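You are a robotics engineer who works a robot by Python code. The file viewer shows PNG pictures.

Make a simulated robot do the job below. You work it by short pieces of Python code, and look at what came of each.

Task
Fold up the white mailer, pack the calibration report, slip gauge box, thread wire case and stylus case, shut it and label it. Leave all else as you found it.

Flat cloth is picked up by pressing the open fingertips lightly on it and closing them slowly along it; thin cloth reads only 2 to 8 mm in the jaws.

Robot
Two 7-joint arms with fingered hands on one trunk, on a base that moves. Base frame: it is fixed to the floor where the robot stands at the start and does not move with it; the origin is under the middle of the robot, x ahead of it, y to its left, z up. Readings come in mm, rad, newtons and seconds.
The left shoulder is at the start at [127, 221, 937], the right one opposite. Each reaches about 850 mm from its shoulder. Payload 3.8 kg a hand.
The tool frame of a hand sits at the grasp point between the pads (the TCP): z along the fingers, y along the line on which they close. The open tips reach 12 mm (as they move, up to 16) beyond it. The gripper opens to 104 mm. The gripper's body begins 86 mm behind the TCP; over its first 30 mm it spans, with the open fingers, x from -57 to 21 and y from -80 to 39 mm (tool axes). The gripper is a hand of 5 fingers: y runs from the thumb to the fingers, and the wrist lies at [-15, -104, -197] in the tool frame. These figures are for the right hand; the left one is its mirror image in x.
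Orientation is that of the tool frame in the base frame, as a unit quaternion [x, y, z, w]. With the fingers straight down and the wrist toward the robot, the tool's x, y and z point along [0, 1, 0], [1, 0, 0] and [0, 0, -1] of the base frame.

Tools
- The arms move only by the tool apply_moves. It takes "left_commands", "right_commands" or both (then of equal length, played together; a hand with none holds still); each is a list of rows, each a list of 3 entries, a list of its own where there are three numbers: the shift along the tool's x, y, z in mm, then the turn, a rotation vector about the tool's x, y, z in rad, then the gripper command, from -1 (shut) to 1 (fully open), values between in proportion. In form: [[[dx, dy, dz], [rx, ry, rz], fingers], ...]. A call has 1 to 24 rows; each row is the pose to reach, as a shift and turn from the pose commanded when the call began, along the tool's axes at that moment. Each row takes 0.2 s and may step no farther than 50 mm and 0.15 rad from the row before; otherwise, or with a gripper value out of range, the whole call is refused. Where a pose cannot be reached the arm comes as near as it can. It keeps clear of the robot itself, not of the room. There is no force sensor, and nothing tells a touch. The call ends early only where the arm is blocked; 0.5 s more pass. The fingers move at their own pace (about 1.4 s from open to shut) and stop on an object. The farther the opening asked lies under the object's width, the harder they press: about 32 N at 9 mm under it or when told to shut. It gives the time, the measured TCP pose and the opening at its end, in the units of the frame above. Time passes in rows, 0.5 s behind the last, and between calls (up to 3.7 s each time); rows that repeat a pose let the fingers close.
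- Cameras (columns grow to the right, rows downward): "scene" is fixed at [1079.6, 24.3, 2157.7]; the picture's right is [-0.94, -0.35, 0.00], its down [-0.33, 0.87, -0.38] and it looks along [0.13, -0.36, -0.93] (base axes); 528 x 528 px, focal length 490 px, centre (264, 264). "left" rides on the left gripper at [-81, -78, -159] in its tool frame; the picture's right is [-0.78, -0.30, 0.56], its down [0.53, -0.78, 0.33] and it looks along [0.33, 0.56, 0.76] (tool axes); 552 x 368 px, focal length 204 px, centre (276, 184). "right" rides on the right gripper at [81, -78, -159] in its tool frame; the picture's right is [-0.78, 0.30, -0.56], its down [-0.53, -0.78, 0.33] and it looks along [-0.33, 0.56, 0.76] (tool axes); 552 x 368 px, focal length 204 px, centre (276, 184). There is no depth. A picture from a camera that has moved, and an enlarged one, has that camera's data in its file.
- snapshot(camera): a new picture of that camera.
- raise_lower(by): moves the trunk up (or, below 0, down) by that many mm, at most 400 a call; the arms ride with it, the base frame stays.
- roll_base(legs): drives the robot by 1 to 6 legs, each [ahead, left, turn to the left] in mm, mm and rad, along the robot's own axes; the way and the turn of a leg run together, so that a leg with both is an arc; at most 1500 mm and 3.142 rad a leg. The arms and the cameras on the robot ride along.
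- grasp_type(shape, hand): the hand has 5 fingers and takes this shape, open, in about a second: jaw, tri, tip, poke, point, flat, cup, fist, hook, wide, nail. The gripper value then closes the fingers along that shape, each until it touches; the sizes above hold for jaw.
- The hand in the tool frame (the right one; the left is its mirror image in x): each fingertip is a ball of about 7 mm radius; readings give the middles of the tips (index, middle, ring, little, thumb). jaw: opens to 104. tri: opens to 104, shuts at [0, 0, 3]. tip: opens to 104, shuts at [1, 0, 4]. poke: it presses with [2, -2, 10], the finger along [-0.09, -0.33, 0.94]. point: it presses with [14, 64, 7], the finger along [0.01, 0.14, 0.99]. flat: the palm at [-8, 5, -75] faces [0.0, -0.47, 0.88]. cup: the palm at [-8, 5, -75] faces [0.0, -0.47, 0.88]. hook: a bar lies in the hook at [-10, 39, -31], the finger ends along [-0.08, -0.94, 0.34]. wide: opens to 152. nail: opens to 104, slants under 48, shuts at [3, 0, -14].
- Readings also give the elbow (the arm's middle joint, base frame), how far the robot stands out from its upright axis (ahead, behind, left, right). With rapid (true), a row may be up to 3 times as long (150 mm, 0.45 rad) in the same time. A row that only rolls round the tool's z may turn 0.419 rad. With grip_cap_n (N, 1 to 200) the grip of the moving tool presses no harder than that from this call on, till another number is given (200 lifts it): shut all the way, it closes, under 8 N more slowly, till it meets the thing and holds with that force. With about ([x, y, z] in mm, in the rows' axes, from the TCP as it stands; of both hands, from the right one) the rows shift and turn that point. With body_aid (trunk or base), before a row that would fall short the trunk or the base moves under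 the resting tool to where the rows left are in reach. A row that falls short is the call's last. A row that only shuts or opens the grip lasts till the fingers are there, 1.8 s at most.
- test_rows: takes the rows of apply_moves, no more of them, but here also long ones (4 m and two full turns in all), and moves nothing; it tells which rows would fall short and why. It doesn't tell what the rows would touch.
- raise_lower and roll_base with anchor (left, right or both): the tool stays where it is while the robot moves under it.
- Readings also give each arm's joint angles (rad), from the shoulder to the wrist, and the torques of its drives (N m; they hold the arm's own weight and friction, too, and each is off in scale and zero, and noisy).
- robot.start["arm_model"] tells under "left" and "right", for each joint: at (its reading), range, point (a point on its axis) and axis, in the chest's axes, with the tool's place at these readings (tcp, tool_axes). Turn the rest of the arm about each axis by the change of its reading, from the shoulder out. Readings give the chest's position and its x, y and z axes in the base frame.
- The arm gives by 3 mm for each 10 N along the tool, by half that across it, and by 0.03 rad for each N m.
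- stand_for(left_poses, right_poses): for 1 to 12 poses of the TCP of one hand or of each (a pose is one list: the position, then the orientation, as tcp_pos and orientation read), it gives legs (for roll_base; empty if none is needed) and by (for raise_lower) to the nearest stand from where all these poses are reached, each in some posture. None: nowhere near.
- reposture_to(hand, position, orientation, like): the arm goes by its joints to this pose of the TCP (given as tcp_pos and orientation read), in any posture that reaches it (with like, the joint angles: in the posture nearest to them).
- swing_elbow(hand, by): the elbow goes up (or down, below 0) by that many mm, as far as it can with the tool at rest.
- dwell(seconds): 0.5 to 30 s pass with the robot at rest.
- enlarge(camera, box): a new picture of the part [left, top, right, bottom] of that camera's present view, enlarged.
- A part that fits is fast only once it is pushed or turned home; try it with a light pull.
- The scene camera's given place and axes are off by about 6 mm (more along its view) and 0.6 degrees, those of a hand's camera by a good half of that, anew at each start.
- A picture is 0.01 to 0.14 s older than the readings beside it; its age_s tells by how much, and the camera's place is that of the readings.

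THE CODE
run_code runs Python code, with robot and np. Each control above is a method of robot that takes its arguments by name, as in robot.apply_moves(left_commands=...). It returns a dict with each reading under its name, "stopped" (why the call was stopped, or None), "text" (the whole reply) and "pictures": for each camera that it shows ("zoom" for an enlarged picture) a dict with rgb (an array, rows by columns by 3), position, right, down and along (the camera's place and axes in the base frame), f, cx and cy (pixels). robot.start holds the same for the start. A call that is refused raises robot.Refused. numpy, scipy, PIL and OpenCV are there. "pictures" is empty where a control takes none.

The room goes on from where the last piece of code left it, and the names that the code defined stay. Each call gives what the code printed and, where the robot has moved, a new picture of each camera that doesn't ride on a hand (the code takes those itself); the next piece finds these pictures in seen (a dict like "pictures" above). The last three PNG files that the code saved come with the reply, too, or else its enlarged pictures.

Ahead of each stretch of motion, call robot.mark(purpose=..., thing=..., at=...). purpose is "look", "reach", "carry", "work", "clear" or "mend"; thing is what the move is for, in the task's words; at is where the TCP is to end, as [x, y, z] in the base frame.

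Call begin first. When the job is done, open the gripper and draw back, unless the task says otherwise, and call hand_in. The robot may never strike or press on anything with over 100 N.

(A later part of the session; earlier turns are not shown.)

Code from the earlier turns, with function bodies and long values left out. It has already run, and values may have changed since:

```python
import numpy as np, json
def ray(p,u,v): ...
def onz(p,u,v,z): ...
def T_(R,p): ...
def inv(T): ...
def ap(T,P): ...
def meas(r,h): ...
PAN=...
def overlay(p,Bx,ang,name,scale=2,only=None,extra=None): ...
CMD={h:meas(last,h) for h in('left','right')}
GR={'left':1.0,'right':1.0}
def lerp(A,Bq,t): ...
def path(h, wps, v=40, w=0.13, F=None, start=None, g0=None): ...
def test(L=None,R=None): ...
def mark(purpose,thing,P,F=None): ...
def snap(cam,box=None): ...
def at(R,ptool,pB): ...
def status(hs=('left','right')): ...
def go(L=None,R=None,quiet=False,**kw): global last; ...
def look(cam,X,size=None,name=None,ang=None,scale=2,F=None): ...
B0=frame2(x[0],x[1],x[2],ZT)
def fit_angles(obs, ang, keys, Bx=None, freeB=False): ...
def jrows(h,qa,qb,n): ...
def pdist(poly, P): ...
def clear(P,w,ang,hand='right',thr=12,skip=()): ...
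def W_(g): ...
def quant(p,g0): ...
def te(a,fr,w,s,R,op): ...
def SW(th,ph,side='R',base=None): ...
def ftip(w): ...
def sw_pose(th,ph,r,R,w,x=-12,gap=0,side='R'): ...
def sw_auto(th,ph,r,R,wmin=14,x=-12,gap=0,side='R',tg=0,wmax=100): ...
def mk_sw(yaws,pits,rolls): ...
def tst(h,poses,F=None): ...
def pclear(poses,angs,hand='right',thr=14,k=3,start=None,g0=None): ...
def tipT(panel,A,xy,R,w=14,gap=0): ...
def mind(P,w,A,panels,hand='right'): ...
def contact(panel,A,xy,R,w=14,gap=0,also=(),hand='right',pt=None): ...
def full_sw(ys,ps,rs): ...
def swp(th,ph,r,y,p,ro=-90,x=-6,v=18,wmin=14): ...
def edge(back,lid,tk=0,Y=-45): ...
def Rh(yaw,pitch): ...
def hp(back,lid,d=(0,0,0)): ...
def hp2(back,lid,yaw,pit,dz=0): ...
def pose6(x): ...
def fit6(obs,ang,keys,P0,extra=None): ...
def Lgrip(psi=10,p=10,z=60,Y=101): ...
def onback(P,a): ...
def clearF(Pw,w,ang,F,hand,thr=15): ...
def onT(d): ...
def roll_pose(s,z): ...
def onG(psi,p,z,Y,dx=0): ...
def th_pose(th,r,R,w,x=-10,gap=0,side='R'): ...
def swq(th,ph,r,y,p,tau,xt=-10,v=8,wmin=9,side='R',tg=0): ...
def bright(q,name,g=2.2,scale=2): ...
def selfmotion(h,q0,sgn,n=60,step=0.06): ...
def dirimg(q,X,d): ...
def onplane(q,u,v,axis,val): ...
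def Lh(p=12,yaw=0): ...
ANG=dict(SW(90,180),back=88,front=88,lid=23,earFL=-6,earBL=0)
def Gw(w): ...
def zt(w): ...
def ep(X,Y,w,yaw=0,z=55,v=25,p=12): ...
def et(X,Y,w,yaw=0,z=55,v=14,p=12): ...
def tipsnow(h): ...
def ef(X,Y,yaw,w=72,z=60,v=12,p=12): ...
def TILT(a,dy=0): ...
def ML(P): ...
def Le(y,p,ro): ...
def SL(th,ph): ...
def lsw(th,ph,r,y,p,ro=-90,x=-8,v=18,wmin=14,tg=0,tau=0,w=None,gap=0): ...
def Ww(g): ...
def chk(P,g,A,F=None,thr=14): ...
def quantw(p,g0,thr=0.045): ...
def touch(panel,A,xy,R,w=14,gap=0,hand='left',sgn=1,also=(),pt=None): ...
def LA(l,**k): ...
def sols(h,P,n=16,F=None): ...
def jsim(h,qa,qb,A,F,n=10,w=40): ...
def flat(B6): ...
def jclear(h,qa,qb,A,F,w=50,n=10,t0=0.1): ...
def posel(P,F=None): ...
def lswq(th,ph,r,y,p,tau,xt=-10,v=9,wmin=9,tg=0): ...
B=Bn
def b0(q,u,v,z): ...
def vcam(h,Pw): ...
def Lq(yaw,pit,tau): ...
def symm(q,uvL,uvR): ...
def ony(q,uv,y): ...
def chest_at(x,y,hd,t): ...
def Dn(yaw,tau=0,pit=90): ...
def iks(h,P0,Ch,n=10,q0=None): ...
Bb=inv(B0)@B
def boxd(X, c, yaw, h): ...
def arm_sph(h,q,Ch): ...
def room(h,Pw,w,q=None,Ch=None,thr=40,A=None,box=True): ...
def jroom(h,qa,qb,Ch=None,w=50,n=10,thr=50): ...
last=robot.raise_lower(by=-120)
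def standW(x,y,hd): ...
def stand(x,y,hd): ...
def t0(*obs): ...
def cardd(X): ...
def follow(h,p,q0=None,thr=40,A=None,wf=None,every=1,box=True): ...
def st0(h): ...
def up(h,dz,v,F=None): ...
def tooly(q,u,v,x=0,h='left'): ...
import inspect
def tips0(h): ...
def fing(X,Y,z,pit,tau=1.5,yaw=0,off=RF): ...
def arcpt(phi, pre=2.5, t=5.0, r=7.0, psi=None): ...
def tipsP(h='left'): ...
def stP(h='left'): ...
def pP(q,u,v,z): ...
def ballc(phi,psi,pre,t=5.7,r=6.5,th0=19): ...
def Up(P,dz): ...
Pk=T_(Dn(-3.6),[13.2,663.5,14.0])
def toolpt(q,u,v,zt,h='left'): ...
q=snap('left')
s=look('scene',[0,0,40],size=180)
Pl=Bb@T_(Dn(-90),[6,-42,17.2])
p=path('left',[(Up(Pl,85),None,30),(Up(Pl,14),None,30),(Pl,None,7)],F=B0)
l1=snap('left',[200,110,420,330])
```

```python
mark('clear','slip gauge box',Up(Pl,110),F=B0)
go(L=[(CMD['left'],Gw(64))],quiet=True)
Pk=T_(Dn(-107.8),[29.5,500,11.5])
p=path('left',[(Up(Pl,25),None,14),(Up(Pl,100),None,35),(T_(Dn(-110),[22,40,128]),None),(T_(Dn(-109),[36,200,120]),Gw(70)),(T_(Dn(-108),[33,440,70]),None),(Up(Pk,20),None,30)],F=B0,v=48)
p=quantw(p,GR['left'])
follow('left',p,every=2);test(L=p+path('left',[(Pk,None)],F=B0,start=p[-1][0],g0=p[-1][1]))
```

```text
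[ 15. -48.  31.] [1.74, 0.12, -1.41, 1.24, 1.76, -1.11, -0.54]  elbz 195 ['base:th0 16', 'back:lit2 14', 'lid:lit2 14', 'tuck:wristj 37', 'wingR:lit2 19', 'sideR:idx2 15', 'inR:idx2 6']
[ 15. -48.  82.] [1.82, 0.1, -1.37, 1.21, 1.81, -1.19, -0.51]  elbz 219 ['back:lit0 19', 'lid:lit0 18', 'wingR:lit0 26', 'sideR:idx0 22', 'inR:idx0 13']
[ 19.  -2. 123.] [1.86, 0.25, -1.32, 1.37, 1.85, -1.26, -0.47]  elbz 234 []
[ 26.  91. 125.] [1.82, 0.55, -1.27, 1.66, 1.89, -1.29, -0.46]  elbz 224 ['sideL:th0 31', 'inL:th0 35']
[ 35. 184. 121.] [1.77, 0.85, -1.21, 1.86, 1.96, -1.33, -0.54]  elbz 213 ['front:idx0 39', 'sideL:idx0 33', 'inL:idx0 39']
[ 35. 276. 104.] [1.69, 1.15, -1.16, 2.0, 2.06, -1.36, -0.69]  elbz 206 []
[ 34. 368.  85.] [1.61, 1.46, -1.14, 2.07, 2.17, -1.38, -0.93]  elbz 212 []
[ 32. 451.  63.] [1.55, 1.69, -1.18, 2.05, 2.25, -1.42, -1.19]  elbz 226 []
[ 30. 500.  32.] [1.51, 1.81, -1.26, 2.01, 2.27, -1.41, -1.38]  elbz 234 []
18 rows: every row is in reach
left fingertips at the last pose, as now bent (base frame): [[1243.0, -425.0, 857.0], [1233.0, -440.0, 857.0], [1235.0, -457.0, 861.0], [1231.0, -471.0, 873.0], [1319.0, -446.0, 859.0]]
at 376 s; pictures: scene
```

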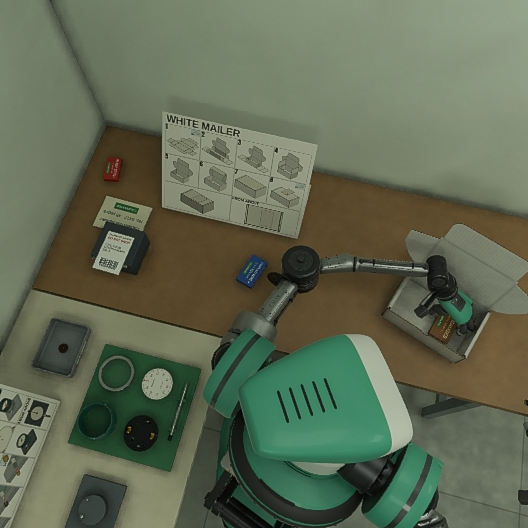

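```python
mark('reach','thread wire case',Pk,F=B0)
go(L=p,quiet=True);st0('left')
l1=snap('left',[200,110,420,330]);bright(l1,'b.png',1.6)
s=look('scene',[0,0,40],size=140);overlay(s,B,ANG,'s.png',2)
```

```text
left [ 28.3 500.8  31.5] lag [-1.2  0.8  0. ] w 68.2 q [1.501, 1.819, -1.243, 2.026, 2.276, -1.408, -1.377] elb [-221.  743.  234.]
  tips [[10.6, 464.8, 27.3], [26.7, 458.1, 28.5], [41.7, 452.7, 30.9], [56.0, 448.9, 43.1], [41.6, 540.6, 28.5]] 
  tool [[-5.8, 39.7, 4.0], [11.5, 41.2, 2.8], [27.4, 41.7, 0.4], [42.2, 40.9, -11.9], [0.6, -42.0, 3.2]]
at 381 s; pictures: scene, b.png, s.png
```

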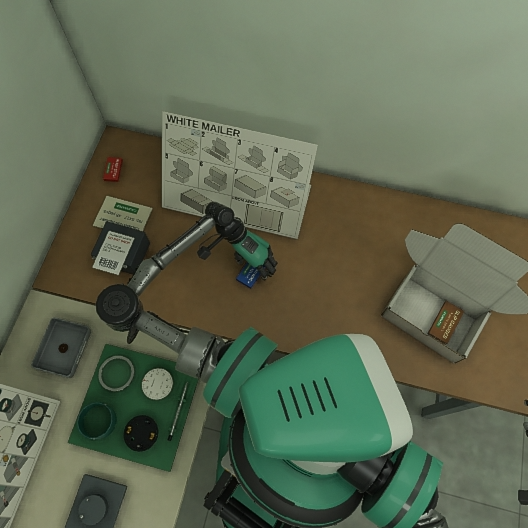

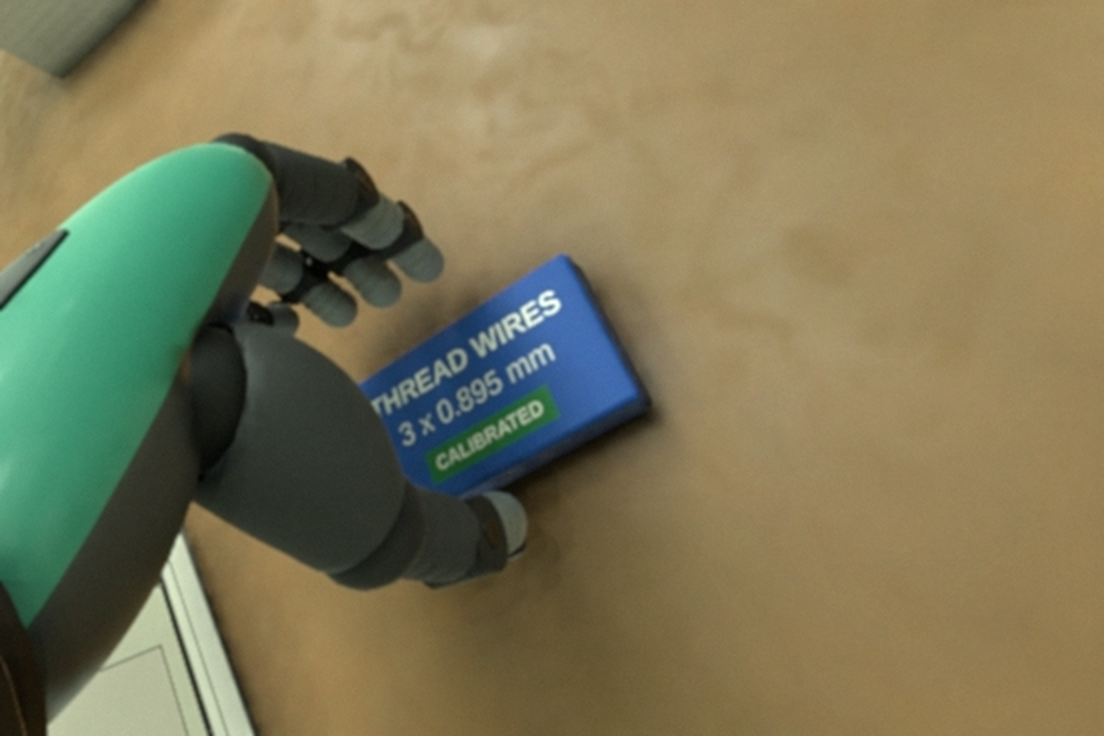

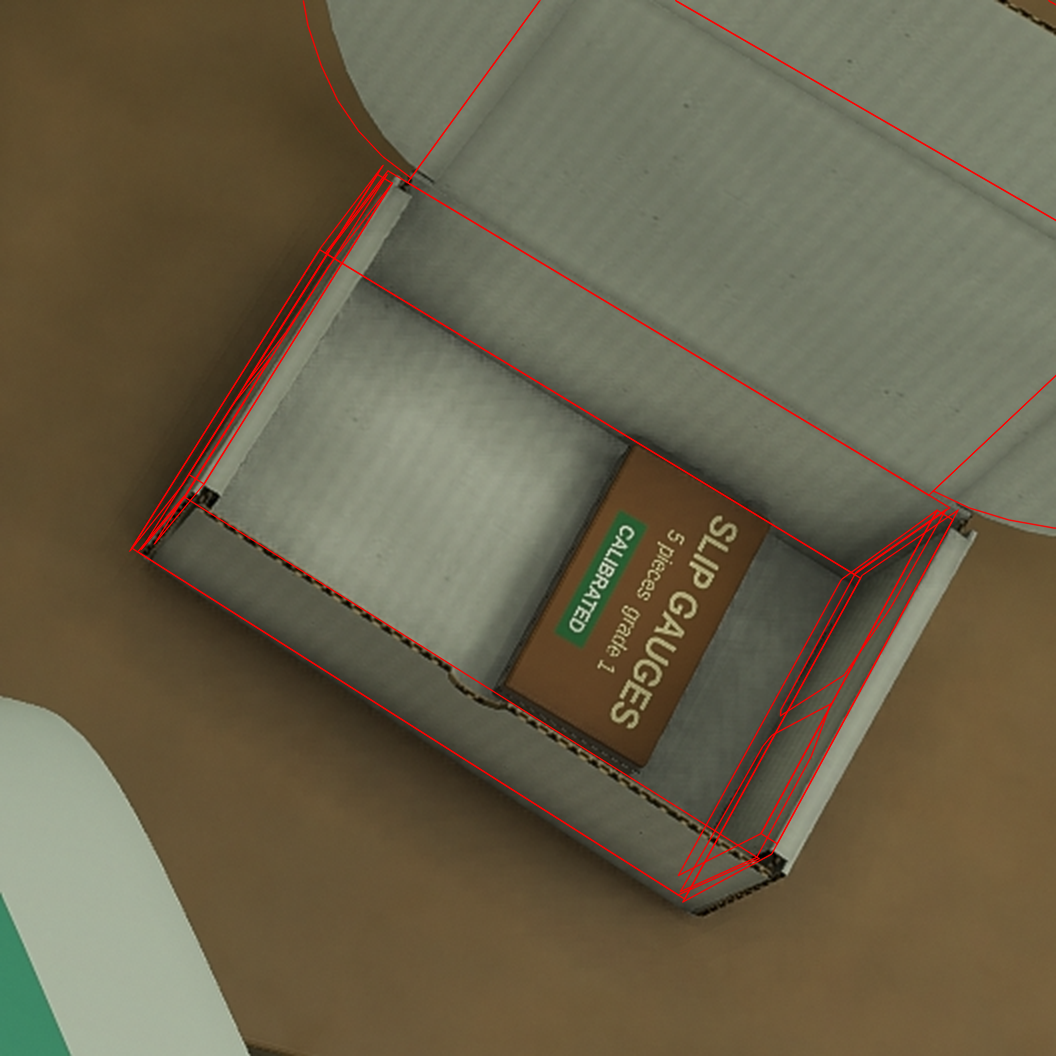

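```python
print(ANG);print({k:(v[0],np.round(v[1],1).tolist() if v[1] is not None else None,np.round(v[2],1).tolist() if v[2] is not None else None) for k,v in PAN.items()})
for k in PAN: print(k,np.round(PAN[k][3],1).tolist())
print([b0(l1,u,v,11).round(1).tolist() for u,v in[(565,255),(644,398),(362,383),(460,497)]])
```

```text
{'front': np.float64(86.75368712872667), 'back': np.float64(89.34406758399106), 'lid': np.float64(-14.304110358885433), 'earFL': 90, 'earBR': 90, 'earFR': 90, 'sideR': 90, 'spR': 90.0, 'inR': 90.0, 'tuck': 0, 'earBL': 90, 'sideL': 90, 'spL': 90, 'inL': 90}
{'base': (None, None, None), 'front': ('base', [-72, 0], [0, 1]), 'back': ('base', [72, 0], [0, -1]), 'lid': ('back', [153, 0], [0, -1]), 'tuck': ('lid', [292, 0], [0, -1]), 'wingL': ('lid', [0.0, 101.5], [1, 0]), 'wingR': ('lid', [0.0, -101.5], [-1, 0]), 'earBL': ('back', [0, 110], [1, 0]), 'earBR': ('back', [0, -110], [-1, 0]), 'earFL': ('front', [0, 110], [1, 0]), 'earFR': ('front', [0, -110], [-1, 0]), 'sideL': ('base', [0, 113], [1, 0]), 'sideR': ('base', [0, -113], [-1, 0]), 'spL': ('sideL', [0, 195], [1, 0]), 'spR': ('sideR', [0, -195], [-1, 0]), 'inL': ('spL', [0, 201], [1, 0]), 'inR': ('spR', [0, -201], [-1, 0])}
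base [[72, 113], [-72, 113], [-72, -113], [72, -113]]
front [[-72.0, 110.5], [-153.0, 110.5], [-153.0, -110.5], [-72.0, -110.5]]
back [[72.0, 110.5], [153.0, 110.5], [153.0, -110.5], [72.0, -110.5]]
lid [[153.0, 102.5], [293.0, 102.5], [293.0, -102.5], [153.0, -102.5]]
tuck [[293.0, 97.5], [350.0, 97.5], [359.0, 94.5], [366.0, 87.5], [369.0, 78.0], [369.0, -78.0], [366.0, -87.5], [359.0, -94.5], [350.0, -97.5], [293.0, -97.5]]
wingL [[156.0, 102.5], [158.0, 115.0], [163.0, 127.0], [171.0, 139.0], [182.0, 150.5], [196.0, 162.0], [215.0, 174.0], [261.0, 174.0], [286.5, 102.5]]
wingR [[156.0, -102.5], [158.0, -115.0], [163.0, -127.0], [171.0, -139.0], [182.0, -150.5], [196.0, -162.0], [215.0, -174.0], [261.0, -174.0], [286.5, -102.5]]
earBL [[75.0, 110.5], [75.0, 173.5], [79.0, 177.5], [135.5, 177.5], [148.5, 152.5], [151.3, 110.5]]
earBR [[75.0, -110.5], [75.0, -173.5], [79.0, -177.5], [135.5, -177.5], [148.5, -152.5], [151.3, -110.5]]
earFL [[-75.0, 110.5], [-75.0, 173.5], [-79.0, 177.5], [-135.5, 177.5], [-148.5, 152.5], [-151.3, 110.5]]
earFR [[-75.0, -110.5], [-75.0, -173.5], [-79.0, -177.5], [-135.5, -177.5], [-148.5, -152.5], [-151.3, -110.5]]
sideL [[73.3, 113.0], [73.3, 195.0], [-73.3, 195.0], [-73.3, 113.0]]
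sideR [[73.3, -113.0], [73.3, -195.0], [-73.3, -195.0], [-73.3, -113.0]]
spL [[69, 195], [69, 201], [-69, 201], [-69, 195]]
spR [[69, -195], [69, -201], [-69, -201], [-69, -195]]
inL [[69.0, 201.0], [66.5, 281.0], [-66.5, 281.0], [-69.0, 201.0]]
inR [[69.0, -201.0], [66.5, -281.0], [-66.5, -281.0], [-69.0, -201.0]]
[[-20.8, 490.8, 11.0], [-6.4, 538.4, 11.0], [59.2, 464.5, 11.0], [53.3, 519.4, 11.0]]
at 381 s; pictures: none, as the robot has not moved
```

```python
obs=[(s,'front',(-72,110.5),141,553),(s,'front',(-72,-110.5),697,912),(s,'front',(-153,110.5),196,497),(s,'front',(-153,-110.5),781,869),(s,'back',(153,-110.5),966,520),(s,'back',(153,110.5),400,178)]
a_,Bn=fit_angles(obs,ANG,[],freeB=True)
overlay(s,Bn,ANG,'s.png',2)
def pB(q,u,v,z,F=None): return ap(inv(B if F is None else F),onz(q,u/2,v/2,850+z))
print([pB(s,u,v,20,Bn).round(1).tolist() for u,v in[(632,444),(772,527),(644,767),(503,685)]])
```

```text
{} [ 0.14 -5.44 -0.36] res [3.82 3.4  1.96 2.83 0.67 1.21]
[[61.8, -12.0, 20.0], [62.9, -68.5, 20.0], [-44.1, -71.2, 20.0], [-46.6, -16.0, 20.0]]
at 381 s; pictures: s.png
```

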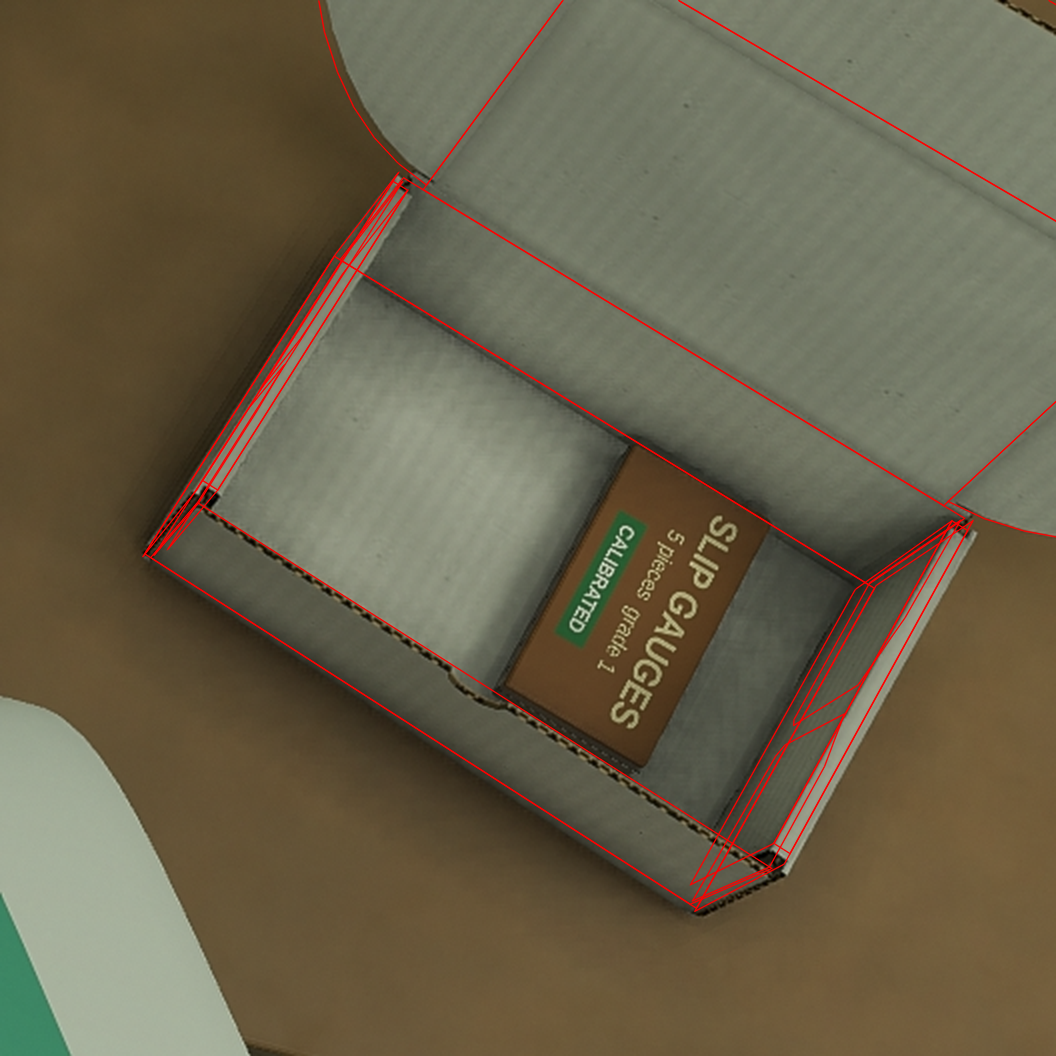

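```python
B=Bn;Bb=inv(B0)@B;print(Bb[:2,3],np.degrees(np.arctan2(Bb[1,0],Bb[0,0])))
Pk=T_(Dn(-108,-1.5,89.5),[28.5,500.2,11.3])
go(L=path('left',[(Pk,None,11)],F=B0)+[(B0@Pk,Gw(36))]*2,quiet=True,grip_cap_n=14);st0('left')
l1=snap('left',[200,110,420,330]);bright(l1,'b.png',1.6)
```

```text
[ 22.53 -11.5 ] -20.726139141894066
left [ 26.3 499.7  13.1] lag [-2.2 -0.5  1.8] w 44.6 q [1.47, 1.801, -1.276, 2.011, 2.271, -1.384, -1.398] elb [-216.  746.  230.]
  tips [[11.9, 474.1, 9.6], [27.6, 469.5, 10.2], [44.0, 465.9, 11.9], [59.3, 463.0, 24.0], [34.7, 530.7, 9.3]] 
  tool [[-5.8, 28.8, 3.8], [10.5, 28.4, 2.7], [27.2, 26.8, 0.5], [42.3, 25.0, -12.0], [-1.3, -32.1, 3.7]]
at 383 s; pictures: scene, b.png
```

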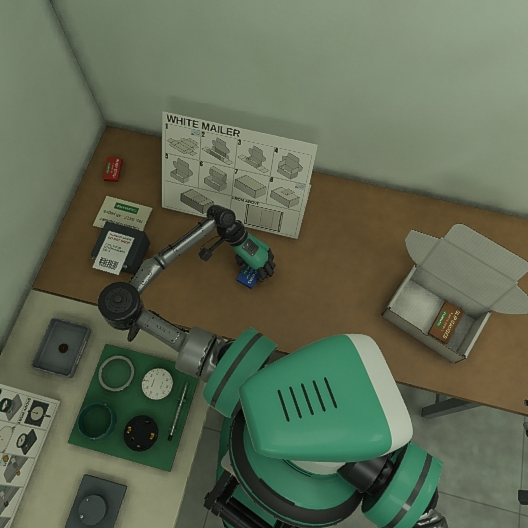

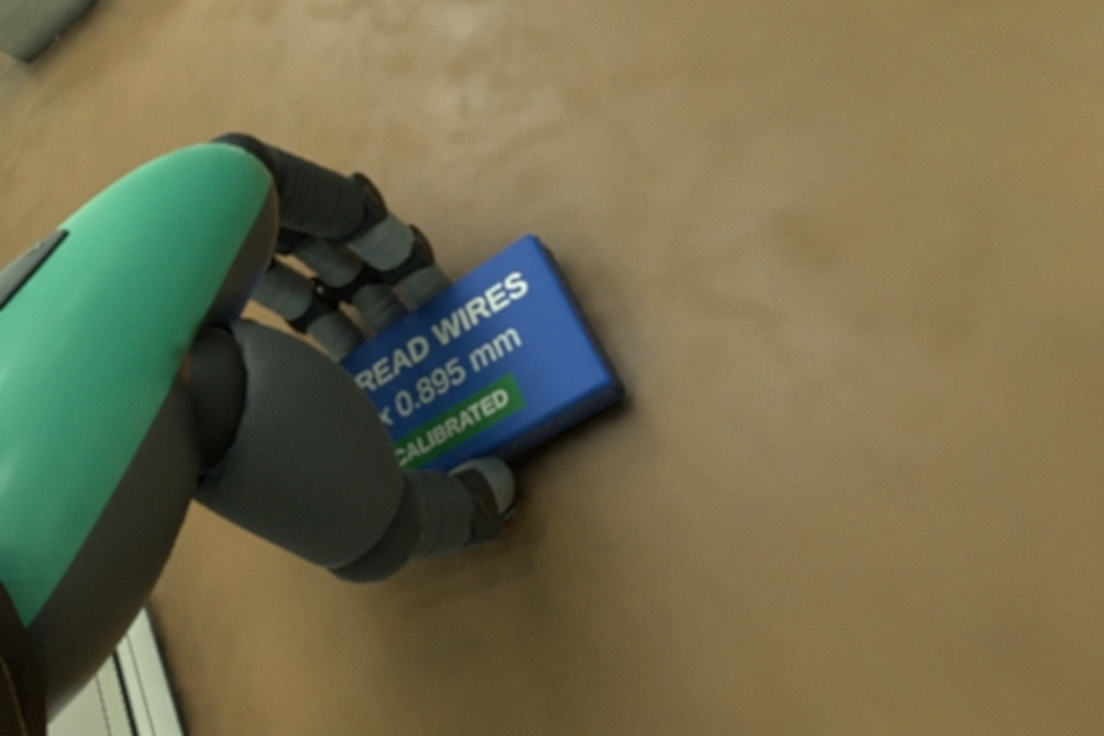

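```python
Pl=Bb@T_(Dn(-90,-1.5,89.5),[6,40,15.0])
mark('carry','thread wire case',Pl,F=B0)
go(L=path('left',[(Up(Pk,24),None,12)],F=B0),quiet=True);st0('left')
if last['left_grip_width']>42:
    p=path('left',[(T_(Dn(-108.5,-1.5,89.5),[33,440,85]),None,35),(T_(Dn(-110,-1.5,89.5),[40,220,125]),None),(Up(Pl,108),None)],F=B0,v=46)
    go(L=p,quiet=True);status(['left'])
    q=snap('left');overlay(q,B,ANG,'l.png',2)
    l1=snap('left',[200,110,420,330]);bright(l1,'b.png',1.6)
    follow('left',[(B0@Up(Pl,40),Gw(46)),(B0@Pl,Gw(46)),(B0@Pl,Gw(58))])
```

```text
left [ 27.2 501.   37. ] lag [-1.3  0.8  1.7] w 43.0 q [1.492, 1.801, -1.223, 2.005, 2.29, -1.442, -1.358] elb [-216.  743.  233.]
  tips [[12.8, 475.4, 33.5], [28.6, 471.1, 33.1], [44.9, 467.2, 35.8], [60.3, 465.4, 47.8], [36.3, 530.9, 33.6]] 
  tool [[-5.8, 28.8, 3.8], [10.6, 28.1, 3.7], [27.2, 26.8, 0.5], [42.1, 23.9, -11.9], [-0.3, -31.2, 3.3]]
left tcpB [  6.25  39.15 121.9 ] lag [ 0.25 -0.85 -1.1 ] rot [ 1.19 -0.04  2.26] w 42.0 q [1.85, 0.3, -1.3, 1.35, 1.89, -1.3, -0.53] elb [-164.94  398.63  229.8 ]
   tipsB [[0.2, 11.5, 118.4], [16.8, 11.0, 118.1], [32.9, 10.9, 120.8], [48.7, 15.4, 132.9], [7.0, 71.4, 118.8]] 
   tipsT [[-6.0, 27.6, 3.9], [10.6, 28.1, 3.7], [0.9, -32.3, 2.8]] tau [16.02, 0.11, 8.72, -1.1, 0.38, 0.43, -0.04]
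[42. 24. 55.] [1.74, 0.34, -1.35, 1.4, 1.84, -1.2, -0.57]  elbz 196 ['base:th0 40', 'back:lit1 14', 'lid:lit1 14', 'wingL:palm 30', 'sideL:th1 26', 'inL:th1 17']
[42. 24. 15.] [1.68, 0.35, -1.39, 1.41, 1.8, -1.14, -0.6]  elbz 178 ['base:th0 -0', 'back:lit3 11', 'lid:lit3 11', 'wingL:palm 20', 'sideL:th2 16', 'inL:th2 7']
[42. 24. 15.] [1.68, 0.35, -1.39, 1.41, 1.8, -1.14, -0.6]  elbz 178 ['base:th0 -0', 'back:lit3 11', 'lid:lit3 11', 'wingL:palm 20', 'sideL:th2 15', 'inL:th2 6']
at 387 s; pictures: scene, l.png, b.png
```

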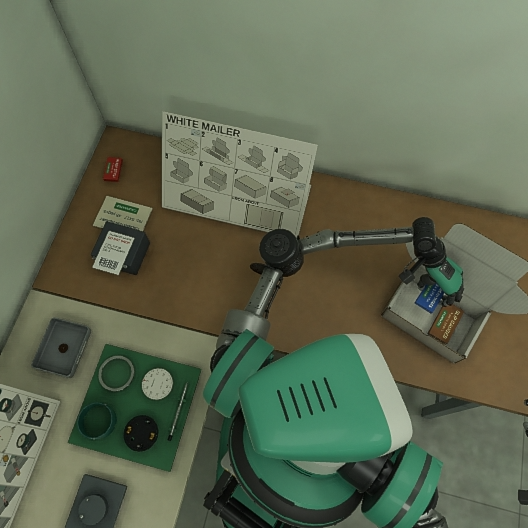

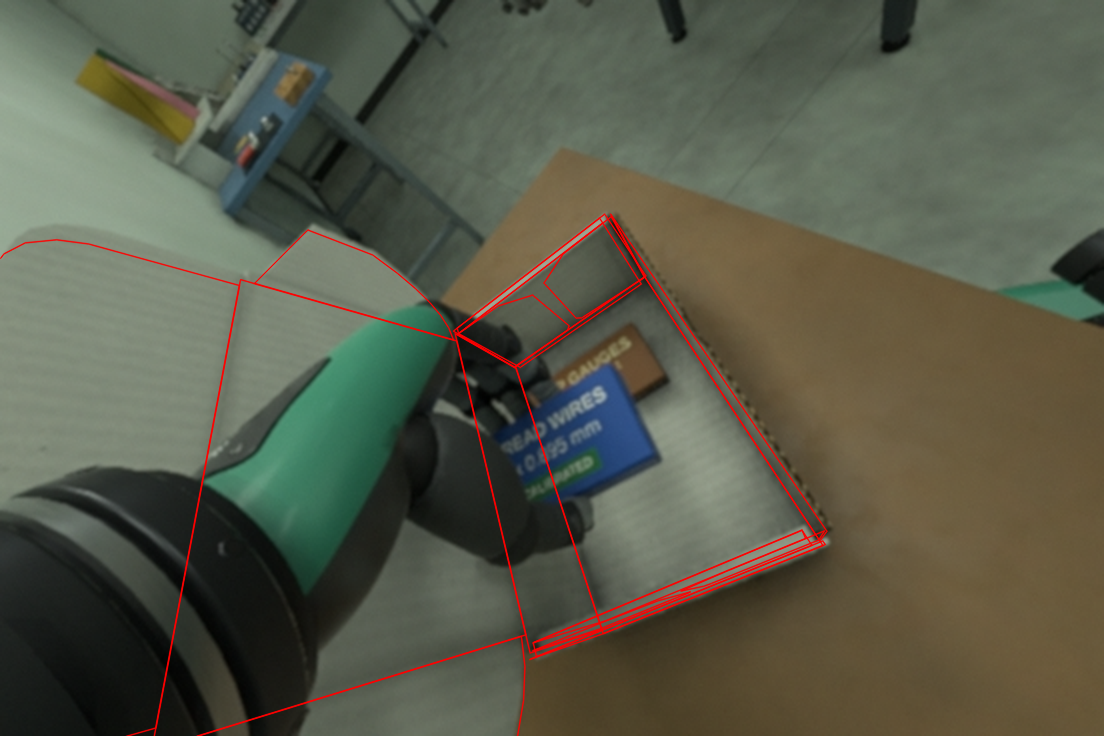

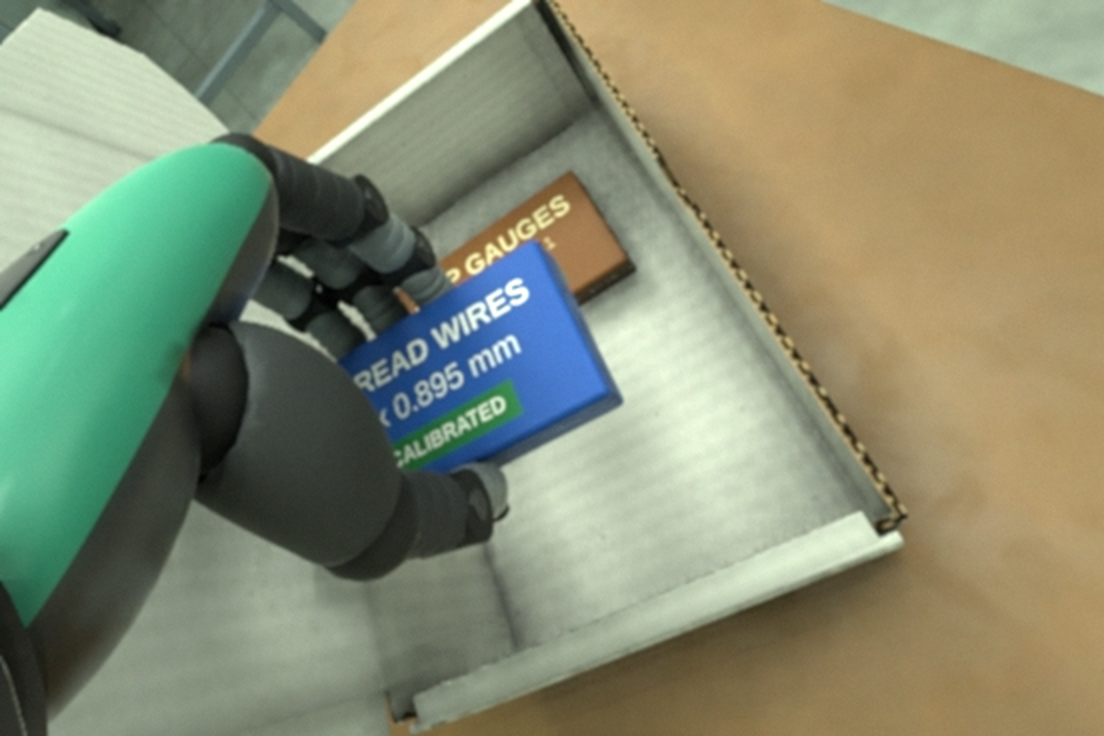

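```python
Pl=Bb@T_(Dn(-90,-1.5,89.5),[4,39,15.6])
mark('carry','thread wire case',Pl,F=B0)
go(L=path('left',[(Up(Pl,85),None,30),(Up(Pl,14),None,30),(Pl,None,7)],F=B0),quiet=True);status(['left'])
l1=snap('left',[200,110,420,330]);bright(l1,'a.png',2.0)
mark('clear','thread wire case',Up(Pl,110),F=B0)
go(L=[(CMD['left'],Gw(47)),(CMD['left'],Gw(52)),(CMD['left'],Gw(57)),(CMD['left'],Gw(57))],quiet=True);status(['left'])
l1=snap('left',[200,110,420,330]);bright(l1,'b.png',2.0)
```

```text
left tcpB [ 5.07 37.71 14.2 ] lag [ 1.07 -1.29 -1.4 ] rot [ 1.18 -0.06  1.03] w 42.5 q [1.69, 0.35, -1.4, 1.41, 1.8, -1.13, -0.59] elb [-167.07  410.98  182.2 ]
   tipsB [[-1.0, 9.0, 10.9], [15.6, 9.6, 10.4], [33.3, 10.2, 14.2], [47.5, 13.9, 25.2], [4.9, 69.8, 11.1]] 
   tipsT [[-6.0, 28.7, 3.7], [10.6, 28.1, 3.7], [0.0, -32.1, 2.9]] tau [16.46, -0.79, 8.85, -0.59, 0.44, 0.35, -0.05]
left tcpB [ 5.21 37.54 15.8 ] lag [ 1.21 -1.46  0.2 ] rot [-0.36  1.21  5.08] w 57.6 q [1.69, 0.35, -1.4, 1.42, 1.8, -1.13, -0.59] elb [-167.07  410.98  182.2 ]
   tipsB [[-0.4, 2.2, 12.9], [16.1, 0.8, 11.3], [33.5, 1.3, 15.0], [48.2, -0.7, 26.7], [5.0, 74.0, 12.4]] 
   tipsT [[-5.7, 35.3, 3.4], [10.8, 36.8, 4.5], [0.1, -36.5, 3.1]] tau [15.93, -0.99, 8.55, -0.7, 0.41, 0.26, 0.0]
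at 390 s; pictures: scene, a.png, b.png
```

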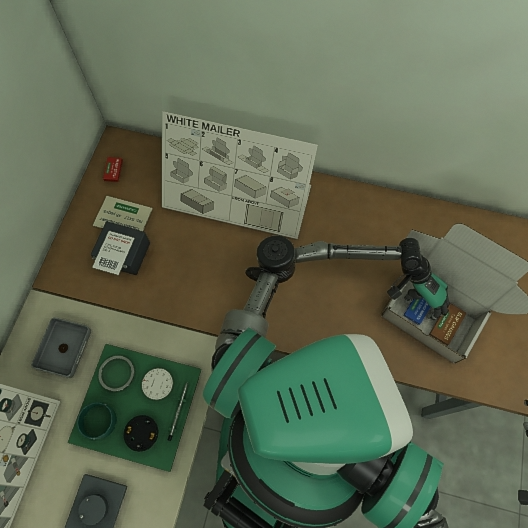

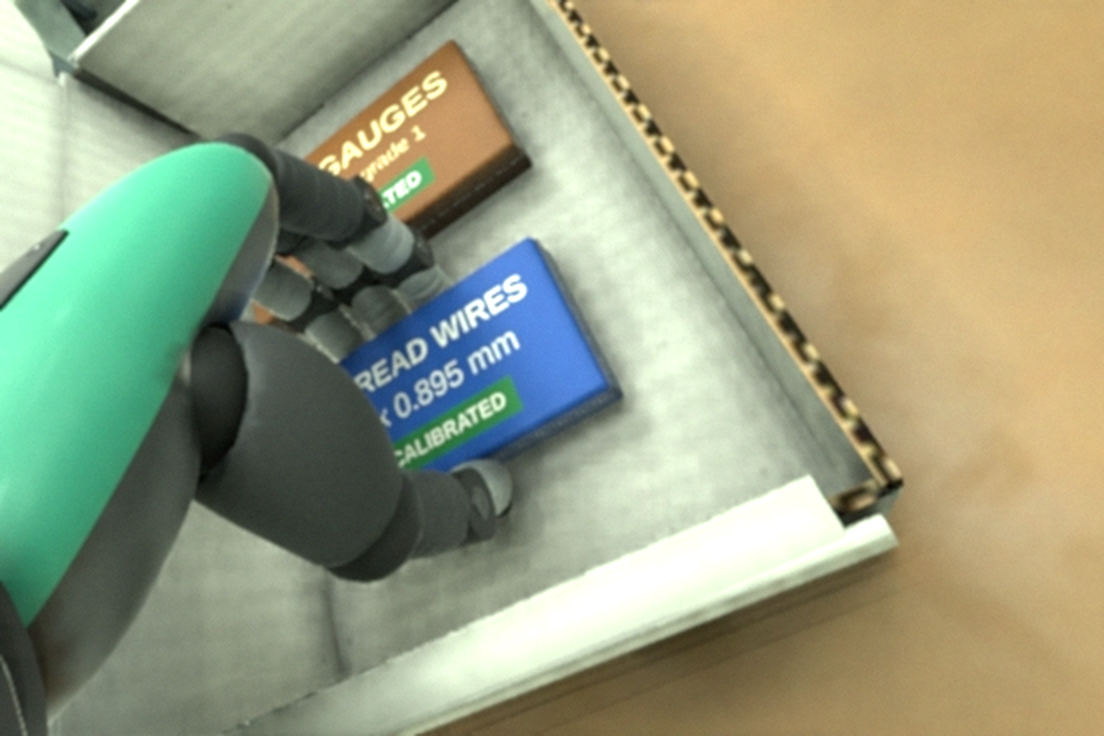

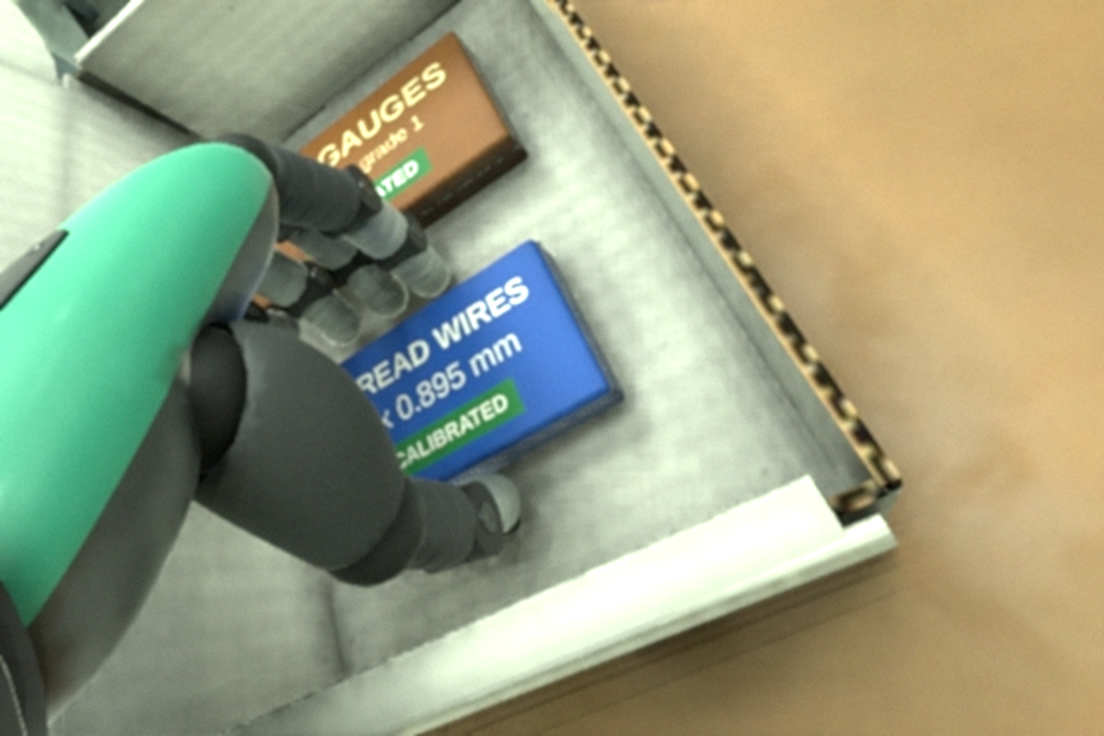

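```python
RFW=np.array([2.5,72.,-4.5])
Ps=at(Dn(33,3,90),RFW,[246,1008,24])
p=path('left',[(Up(Pl,25),None,14),(Up(Pl,100),None,35),(T_(Dn(-102),[44,130,128]),None),(T_(Dn(-50),[55,470,125]),Gw(80)),(T_(Dn(10),[75,780,118]),Gw(130)),(T_(Dn(28,2),[160,930,85]),None),(Up(Ps,22),None,35)],F=B0,v=48,w=0.14)
p=quantw(p,GR['left']);p[-1]=(p[-1][0],Gw(130));print(len(p),[round(Ww(g)) for _,g in p])
follow('left',p,every=2,thr=35);test(L=p+path('left',[(Up(Ps,-8),None)],F=B0,start=p[-1][0],g0=p[-1][1]))
```

```text
27 [57, 57, 57, 57, 57, 57, 57, 62, 62, 68, 68, 75, 75, 82, 89, 95, 102, 108, 115, 121, 128, 128, 128, 128, 128, 128, 130]
[40. 24. 29.] [1.7, 0.35, -1.39, 1.42, 1.82, -1.15, -0.59]  elbz 187 ['base:th0 14', 'back:lit2 15', 'lid:lit2 15', 'wingL:palm 25', 'sideL:th2 19', 'inL:th2 10']
[40. 24. 80.] [1.78, 0.33, -1.35, 1.4, 1.86, -1.22, -0.56]  elbz 211 ['back:lit0 19', 'lid:lit0 19', 'sideL:th0 27', 'inL:th0 18']
[ 42.  67. 121.] [1.84, 0.48, -1.31, 1.55, 1.88, -1.26, -0.45]  elbz 227 ['sideL:th0 22', 'inL:th0 24']
[ 45. 160. 128.] [1.84, 0.81, -1.28, 1.86, 1.86, -1.25, -0.3]  elbz 227 ['sideL:idx0 34']
[ 48. 253. 127.] [1.83, 1.16, -1.25, 2.09, 1.85, -1.22, -0.16]  elbz 225 []
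[ 51. 346. 126.] [1.83, 1.5, -1.22, 2.23, 1.87, -1.21, -0.1]  elbz 224 []
[ 54. 439. 125.] [1.83, 1.81, -1.21, 2.27, 1.89, -1.22, -0.12]  elbz 223 []
[ 58. 524. 124.] [1.84, 2.03, -1.22, 2.25, 1.86, -1.22, -0.11]  elbz 221 []
[ 64. 604. 122.] [1.82, 2.17, -1.24, 2.17, 1.8, -1.21, -0.05]  elbz 222 []
[ 69. 685. 120.] [1.79, 2.24, -1.24, 2.05, 1.71, -1.19, 0.04]  elbz 226 []
[ 74. 765. 118.] [1.75, 2.24, -1.25, 1.9, 1.61, -1.17, 0.15]  elbz 233 []
[112. 845. 104.] [1.69, 2.1, -1.27, 1.6, 1.51, -1.13, 0.18]  elbz 237 ['printer:th0 16']
[157. 924.  86.] [1.64, 1.86, -1.25, 1.17, 1.43, -1.1, 0.14]  elbz 232 []
[187. 967.  41.] [1.62, 1.65, -1.31, 0.81, 1.43, -0.99, 0.09]  elbz 220 []
28 rows: every row is in reach
left fingertips at the last pose, as now bent (base frame): [[1779.0, -573.0, 858.0], [1794.0, -564.0, 858.0], [1806.0, -552.0, 864.0], [1817.0, -545.0, 877.0], [1739.0, -514.0, 859.0]]
at 390 s; pictures: scene
```

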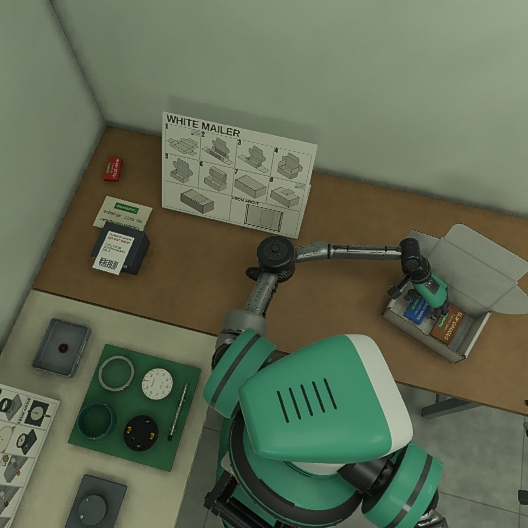

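```python
p=path('left',[(Up(Pl,25),None,14),(Up(Pl,104),None,35),(T_(Dn(-102),[44,130,130]),None),(T_(Dn(-50),[55,470,128]),Gw(80)),(T_(Dn(10),[82,780,126]),Gw(130)),(T_(Dn(28,2),[160,925,92]),None),(Up(Ps,20),None,35)],F=B0,v=48,w=0.14)
p=quantw(p,GR['left']);print(len(p),[round(Ww(g)) for _,g in p])
mark('reach','stylus case',Ps,F=B0)
go(L=p,quiet=True);st0('left')
l1=snap('left',[200,100,380,280]);bright(l1,'b.png',1.6)
zz=look('scene',[247,1008,10],size=50,F=B0);bright(zz,'c.png',1.5)
s=look('scene',[0,0,40],size=140);overlay(s,B,ANG,'s.png',2)
```

```text
27 [57, 57, 57, 57, 57, 57, 57, 62, 62, 68, 68, 75, 75, 82, 89, 95, 102, 108, 115, 121, 128, 128, 128, 128, 128, 128, 128]
left [185.9 964.6  39.2] lag [-1.  -2.3 -0.2] w 127.9 q [1.606, 1.665, -1.307, 0.836, 1.431, -0.986, 0.106] elb [-180.  735.  222.]
  tips [[248.4, 998.6, 44.5], [238.7, 1012.2, 43.7], [231.7, 1026.5, 47.9], [216.9, 1034.0, 66.3], [127.6, 925.1, 45.2]] 
  tool [[-5.4, 71.0, -5.6], [11.2, 70.3, -3.8], [27.2, 72.2, -7.2], [42.6, 64.0, -24.8], [-0.8, -70.4, -6.1]]
at 398 s; pictures: scene, b.png, c.png, s.png
```

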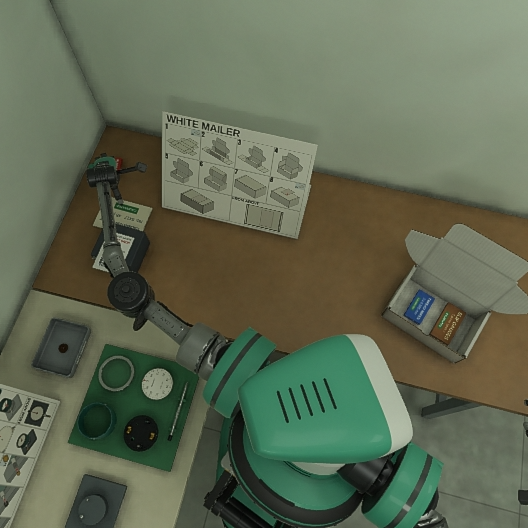

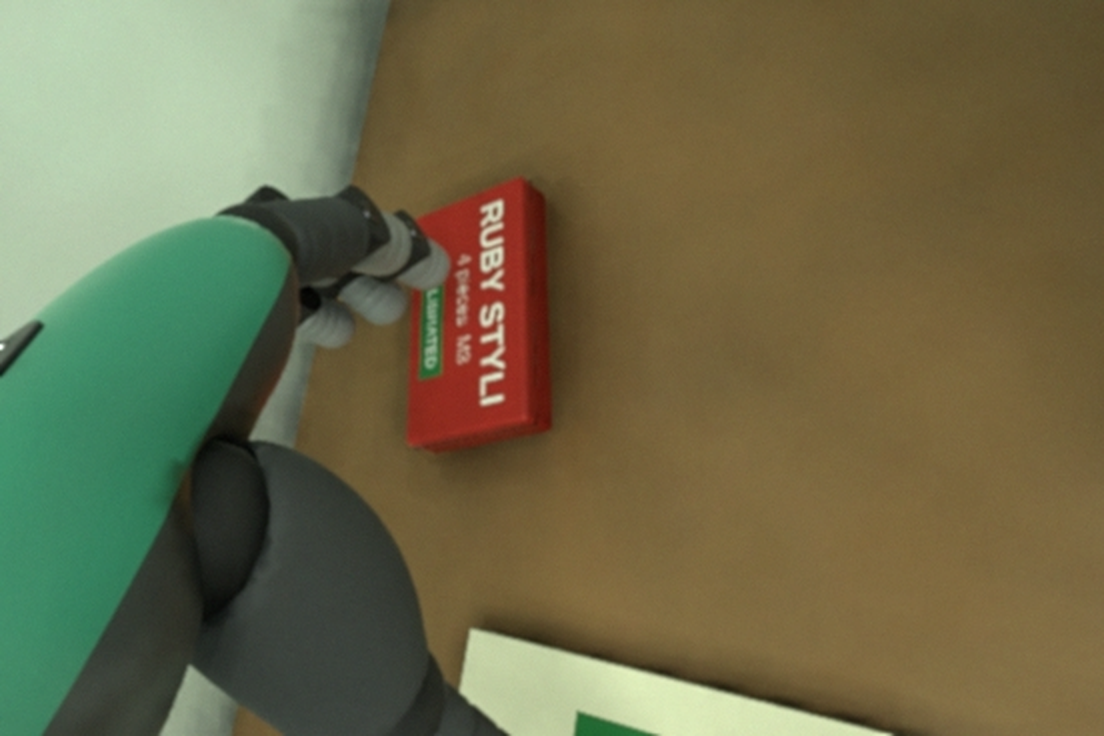

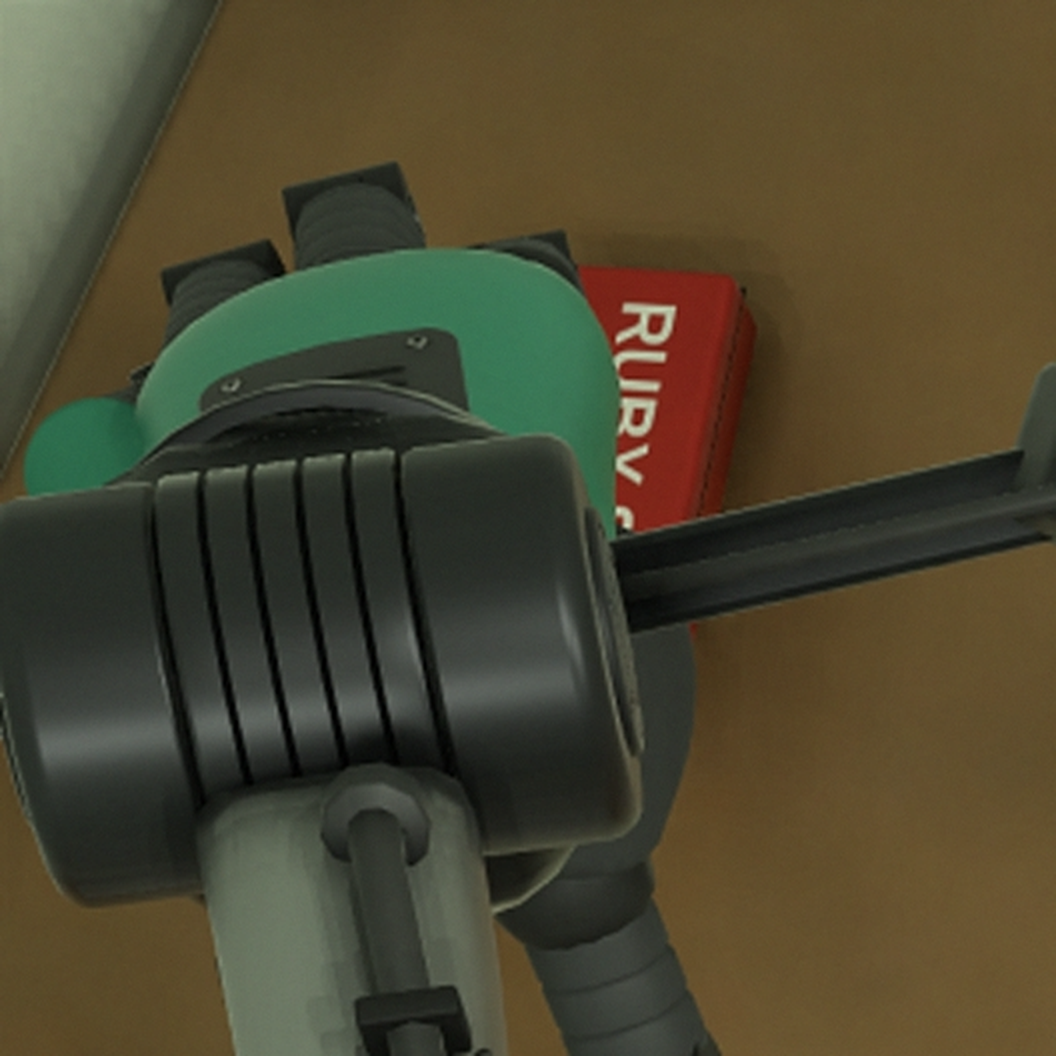

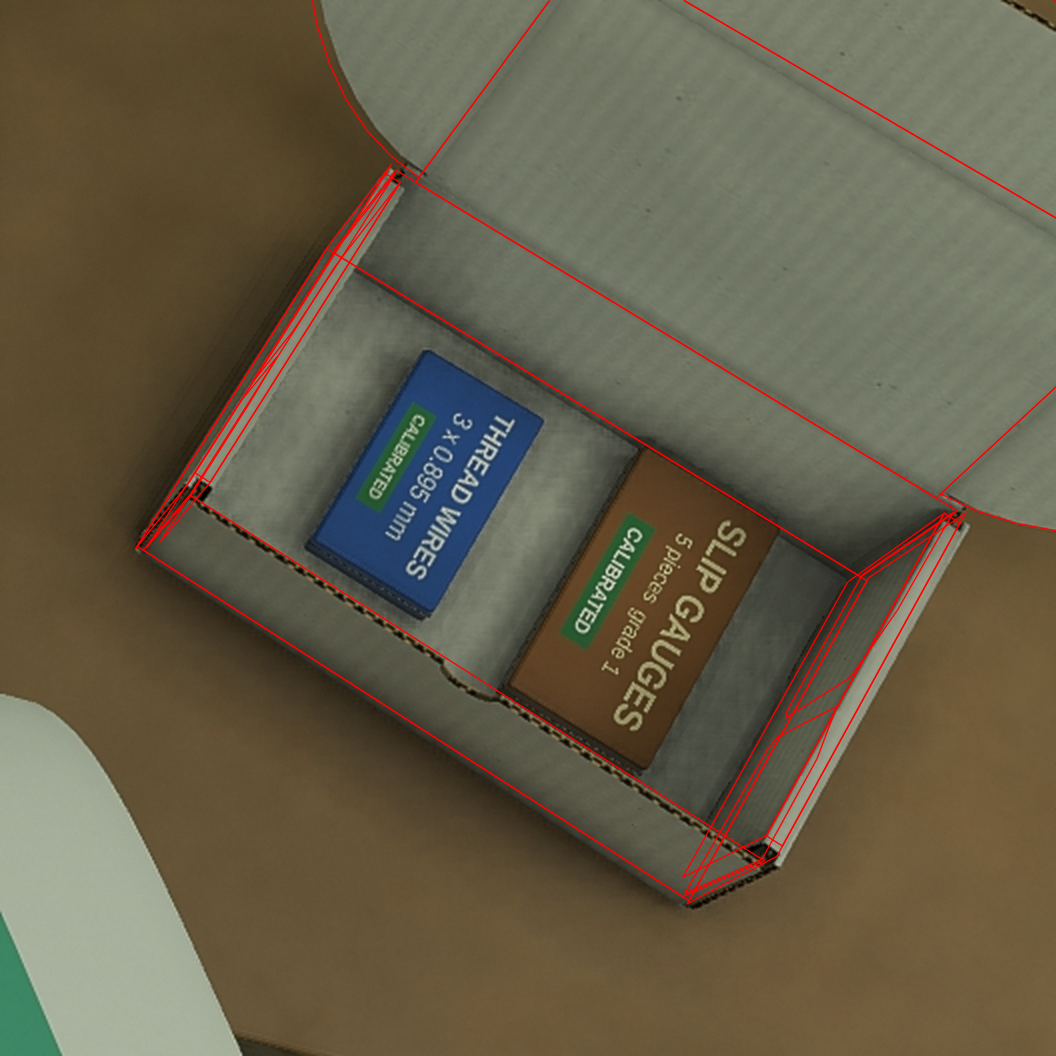

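```python
print('bottom',[b0(l1,u,v,1).round(1).tolist() for u,v in[(551,429),(546,196),(433,452)]])
for zt in (14,16,18,20): print(zt,[b0(l1,u,v,zt)[:2].round(1).tolist() for u,v in[(530,420),(524,178),(406,444)]])
print([pB(s,u,v,18).round(1).tolist() for u,v in[(427,350),(545,420),(429,611),(309,541)]])
print([pB(s,u,v,20).round(1).tolist() for u,v in[(642,448),(780,531),(646,768),(508,685)]])
print([b0(l1,u,v,5.5).round(1).tolist() for u,v in[(471,629),(888,733)]])
```

```text
bottom [[210.9, 977.9, 1.0], [287.0, 991.8, 1.0], [202.7, 1021.3, 1.0]]
14 [[210.4, 976.4], [286.9, 991.5], [202.5, 1021.0]]
16 [[210.0, 974.9], [285.6, 989.9], [202.1, 1019.1]]
18 [[209.5, 973.5], [284.3, 988.3], [201.7, 1017.2]]
20 [[209.1, 972.0], [283.0, 986.7], [201.4, 1015.2]]
[[50.5, 63.4, 18.0], [51.5, 14.7, 18.0], [-37.8, 15.0, 18.0], [-39.9, 63.4, 18.0]]
[[61.5, -19.4, 20.0], [62.2, -75.2, 20.0], [-44.9, -75.4, 20.0], [-46.5, -21.0, 20.0]]
[[153.4, 992.4, 5.5], [150.3, 886.0, 5.5]]
at 398 s; pictures: none, as the robot has not moved
```

```python
Pp=at(Dn(33,3,90),RFW,[246.5,1008,15.5]);Pe=at(Dn(33,3,90),RFW,[223,915,15.5])
mark('work','stylus case',Pe,F=B0)
p=path('left',[(Up(Pp,10),None,16),(Pp,None,6)],F=B0)
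go(L=p,quiet=True);st0('left')
lagz=(inv(B0)@meas(last,'left'))[2,3]-Pp[2,3]
if lagz>1.5:
    go(L=path('left',[(lerp(Pp,Pe,0.12),None,8),(Pe,None,18)],F=B0),quiet=True);st0('left')
l1=snap('left',[200,100,380,280]);bright(l1,'b.png',1.6)
```

```text
left [185.5 966.   16.8] lag [-1.8 -0.9  5.9] w 128.7 q [1.555, 1.672, -1.379, 0.85, 1.503, -0.888, 0.129] elb [-182.  732.  219.]
  tips [[248.0, 1000.0, 23.3], [240.0, 1014.3, 22.3], [231.2, 1027.8, 26.6], [217.4, 1037.5, 46.0], [127.1, 926.6, 21.7]] 
  tool [[-5.4, 71.0, -5.6], [10.9, 72.1, -3.8], [27.2, 72.2, -7.2], [43.9, 66.2, -25.9], [-0.8, -70.4, -6.1]]
left [162.9 876.1  16.9] lag [-0.9  2.2  6. ] w 128.8 q [1.552, 1.916, -1.428, 1.443, 1.271, -0.916, 0.586] elb [-250.  748.  236.]
  tips [[225.0, 907.9, 23.5], [216.5, 923.9, 22.4], [208.4, 937.9, 27.4], [195.0, 947.2, 46.9], [104.6, 836.5, 21.1]] 
  tool [[-7.2, 69.5, -5.2], [10.8, 71.1, -3.1], [27.2, 72.2, -7.2], [43.4, 66.6, -26.0], [-0.8, -70.4, -6.1]]
at 400 s; pictures: scene, b.png
```

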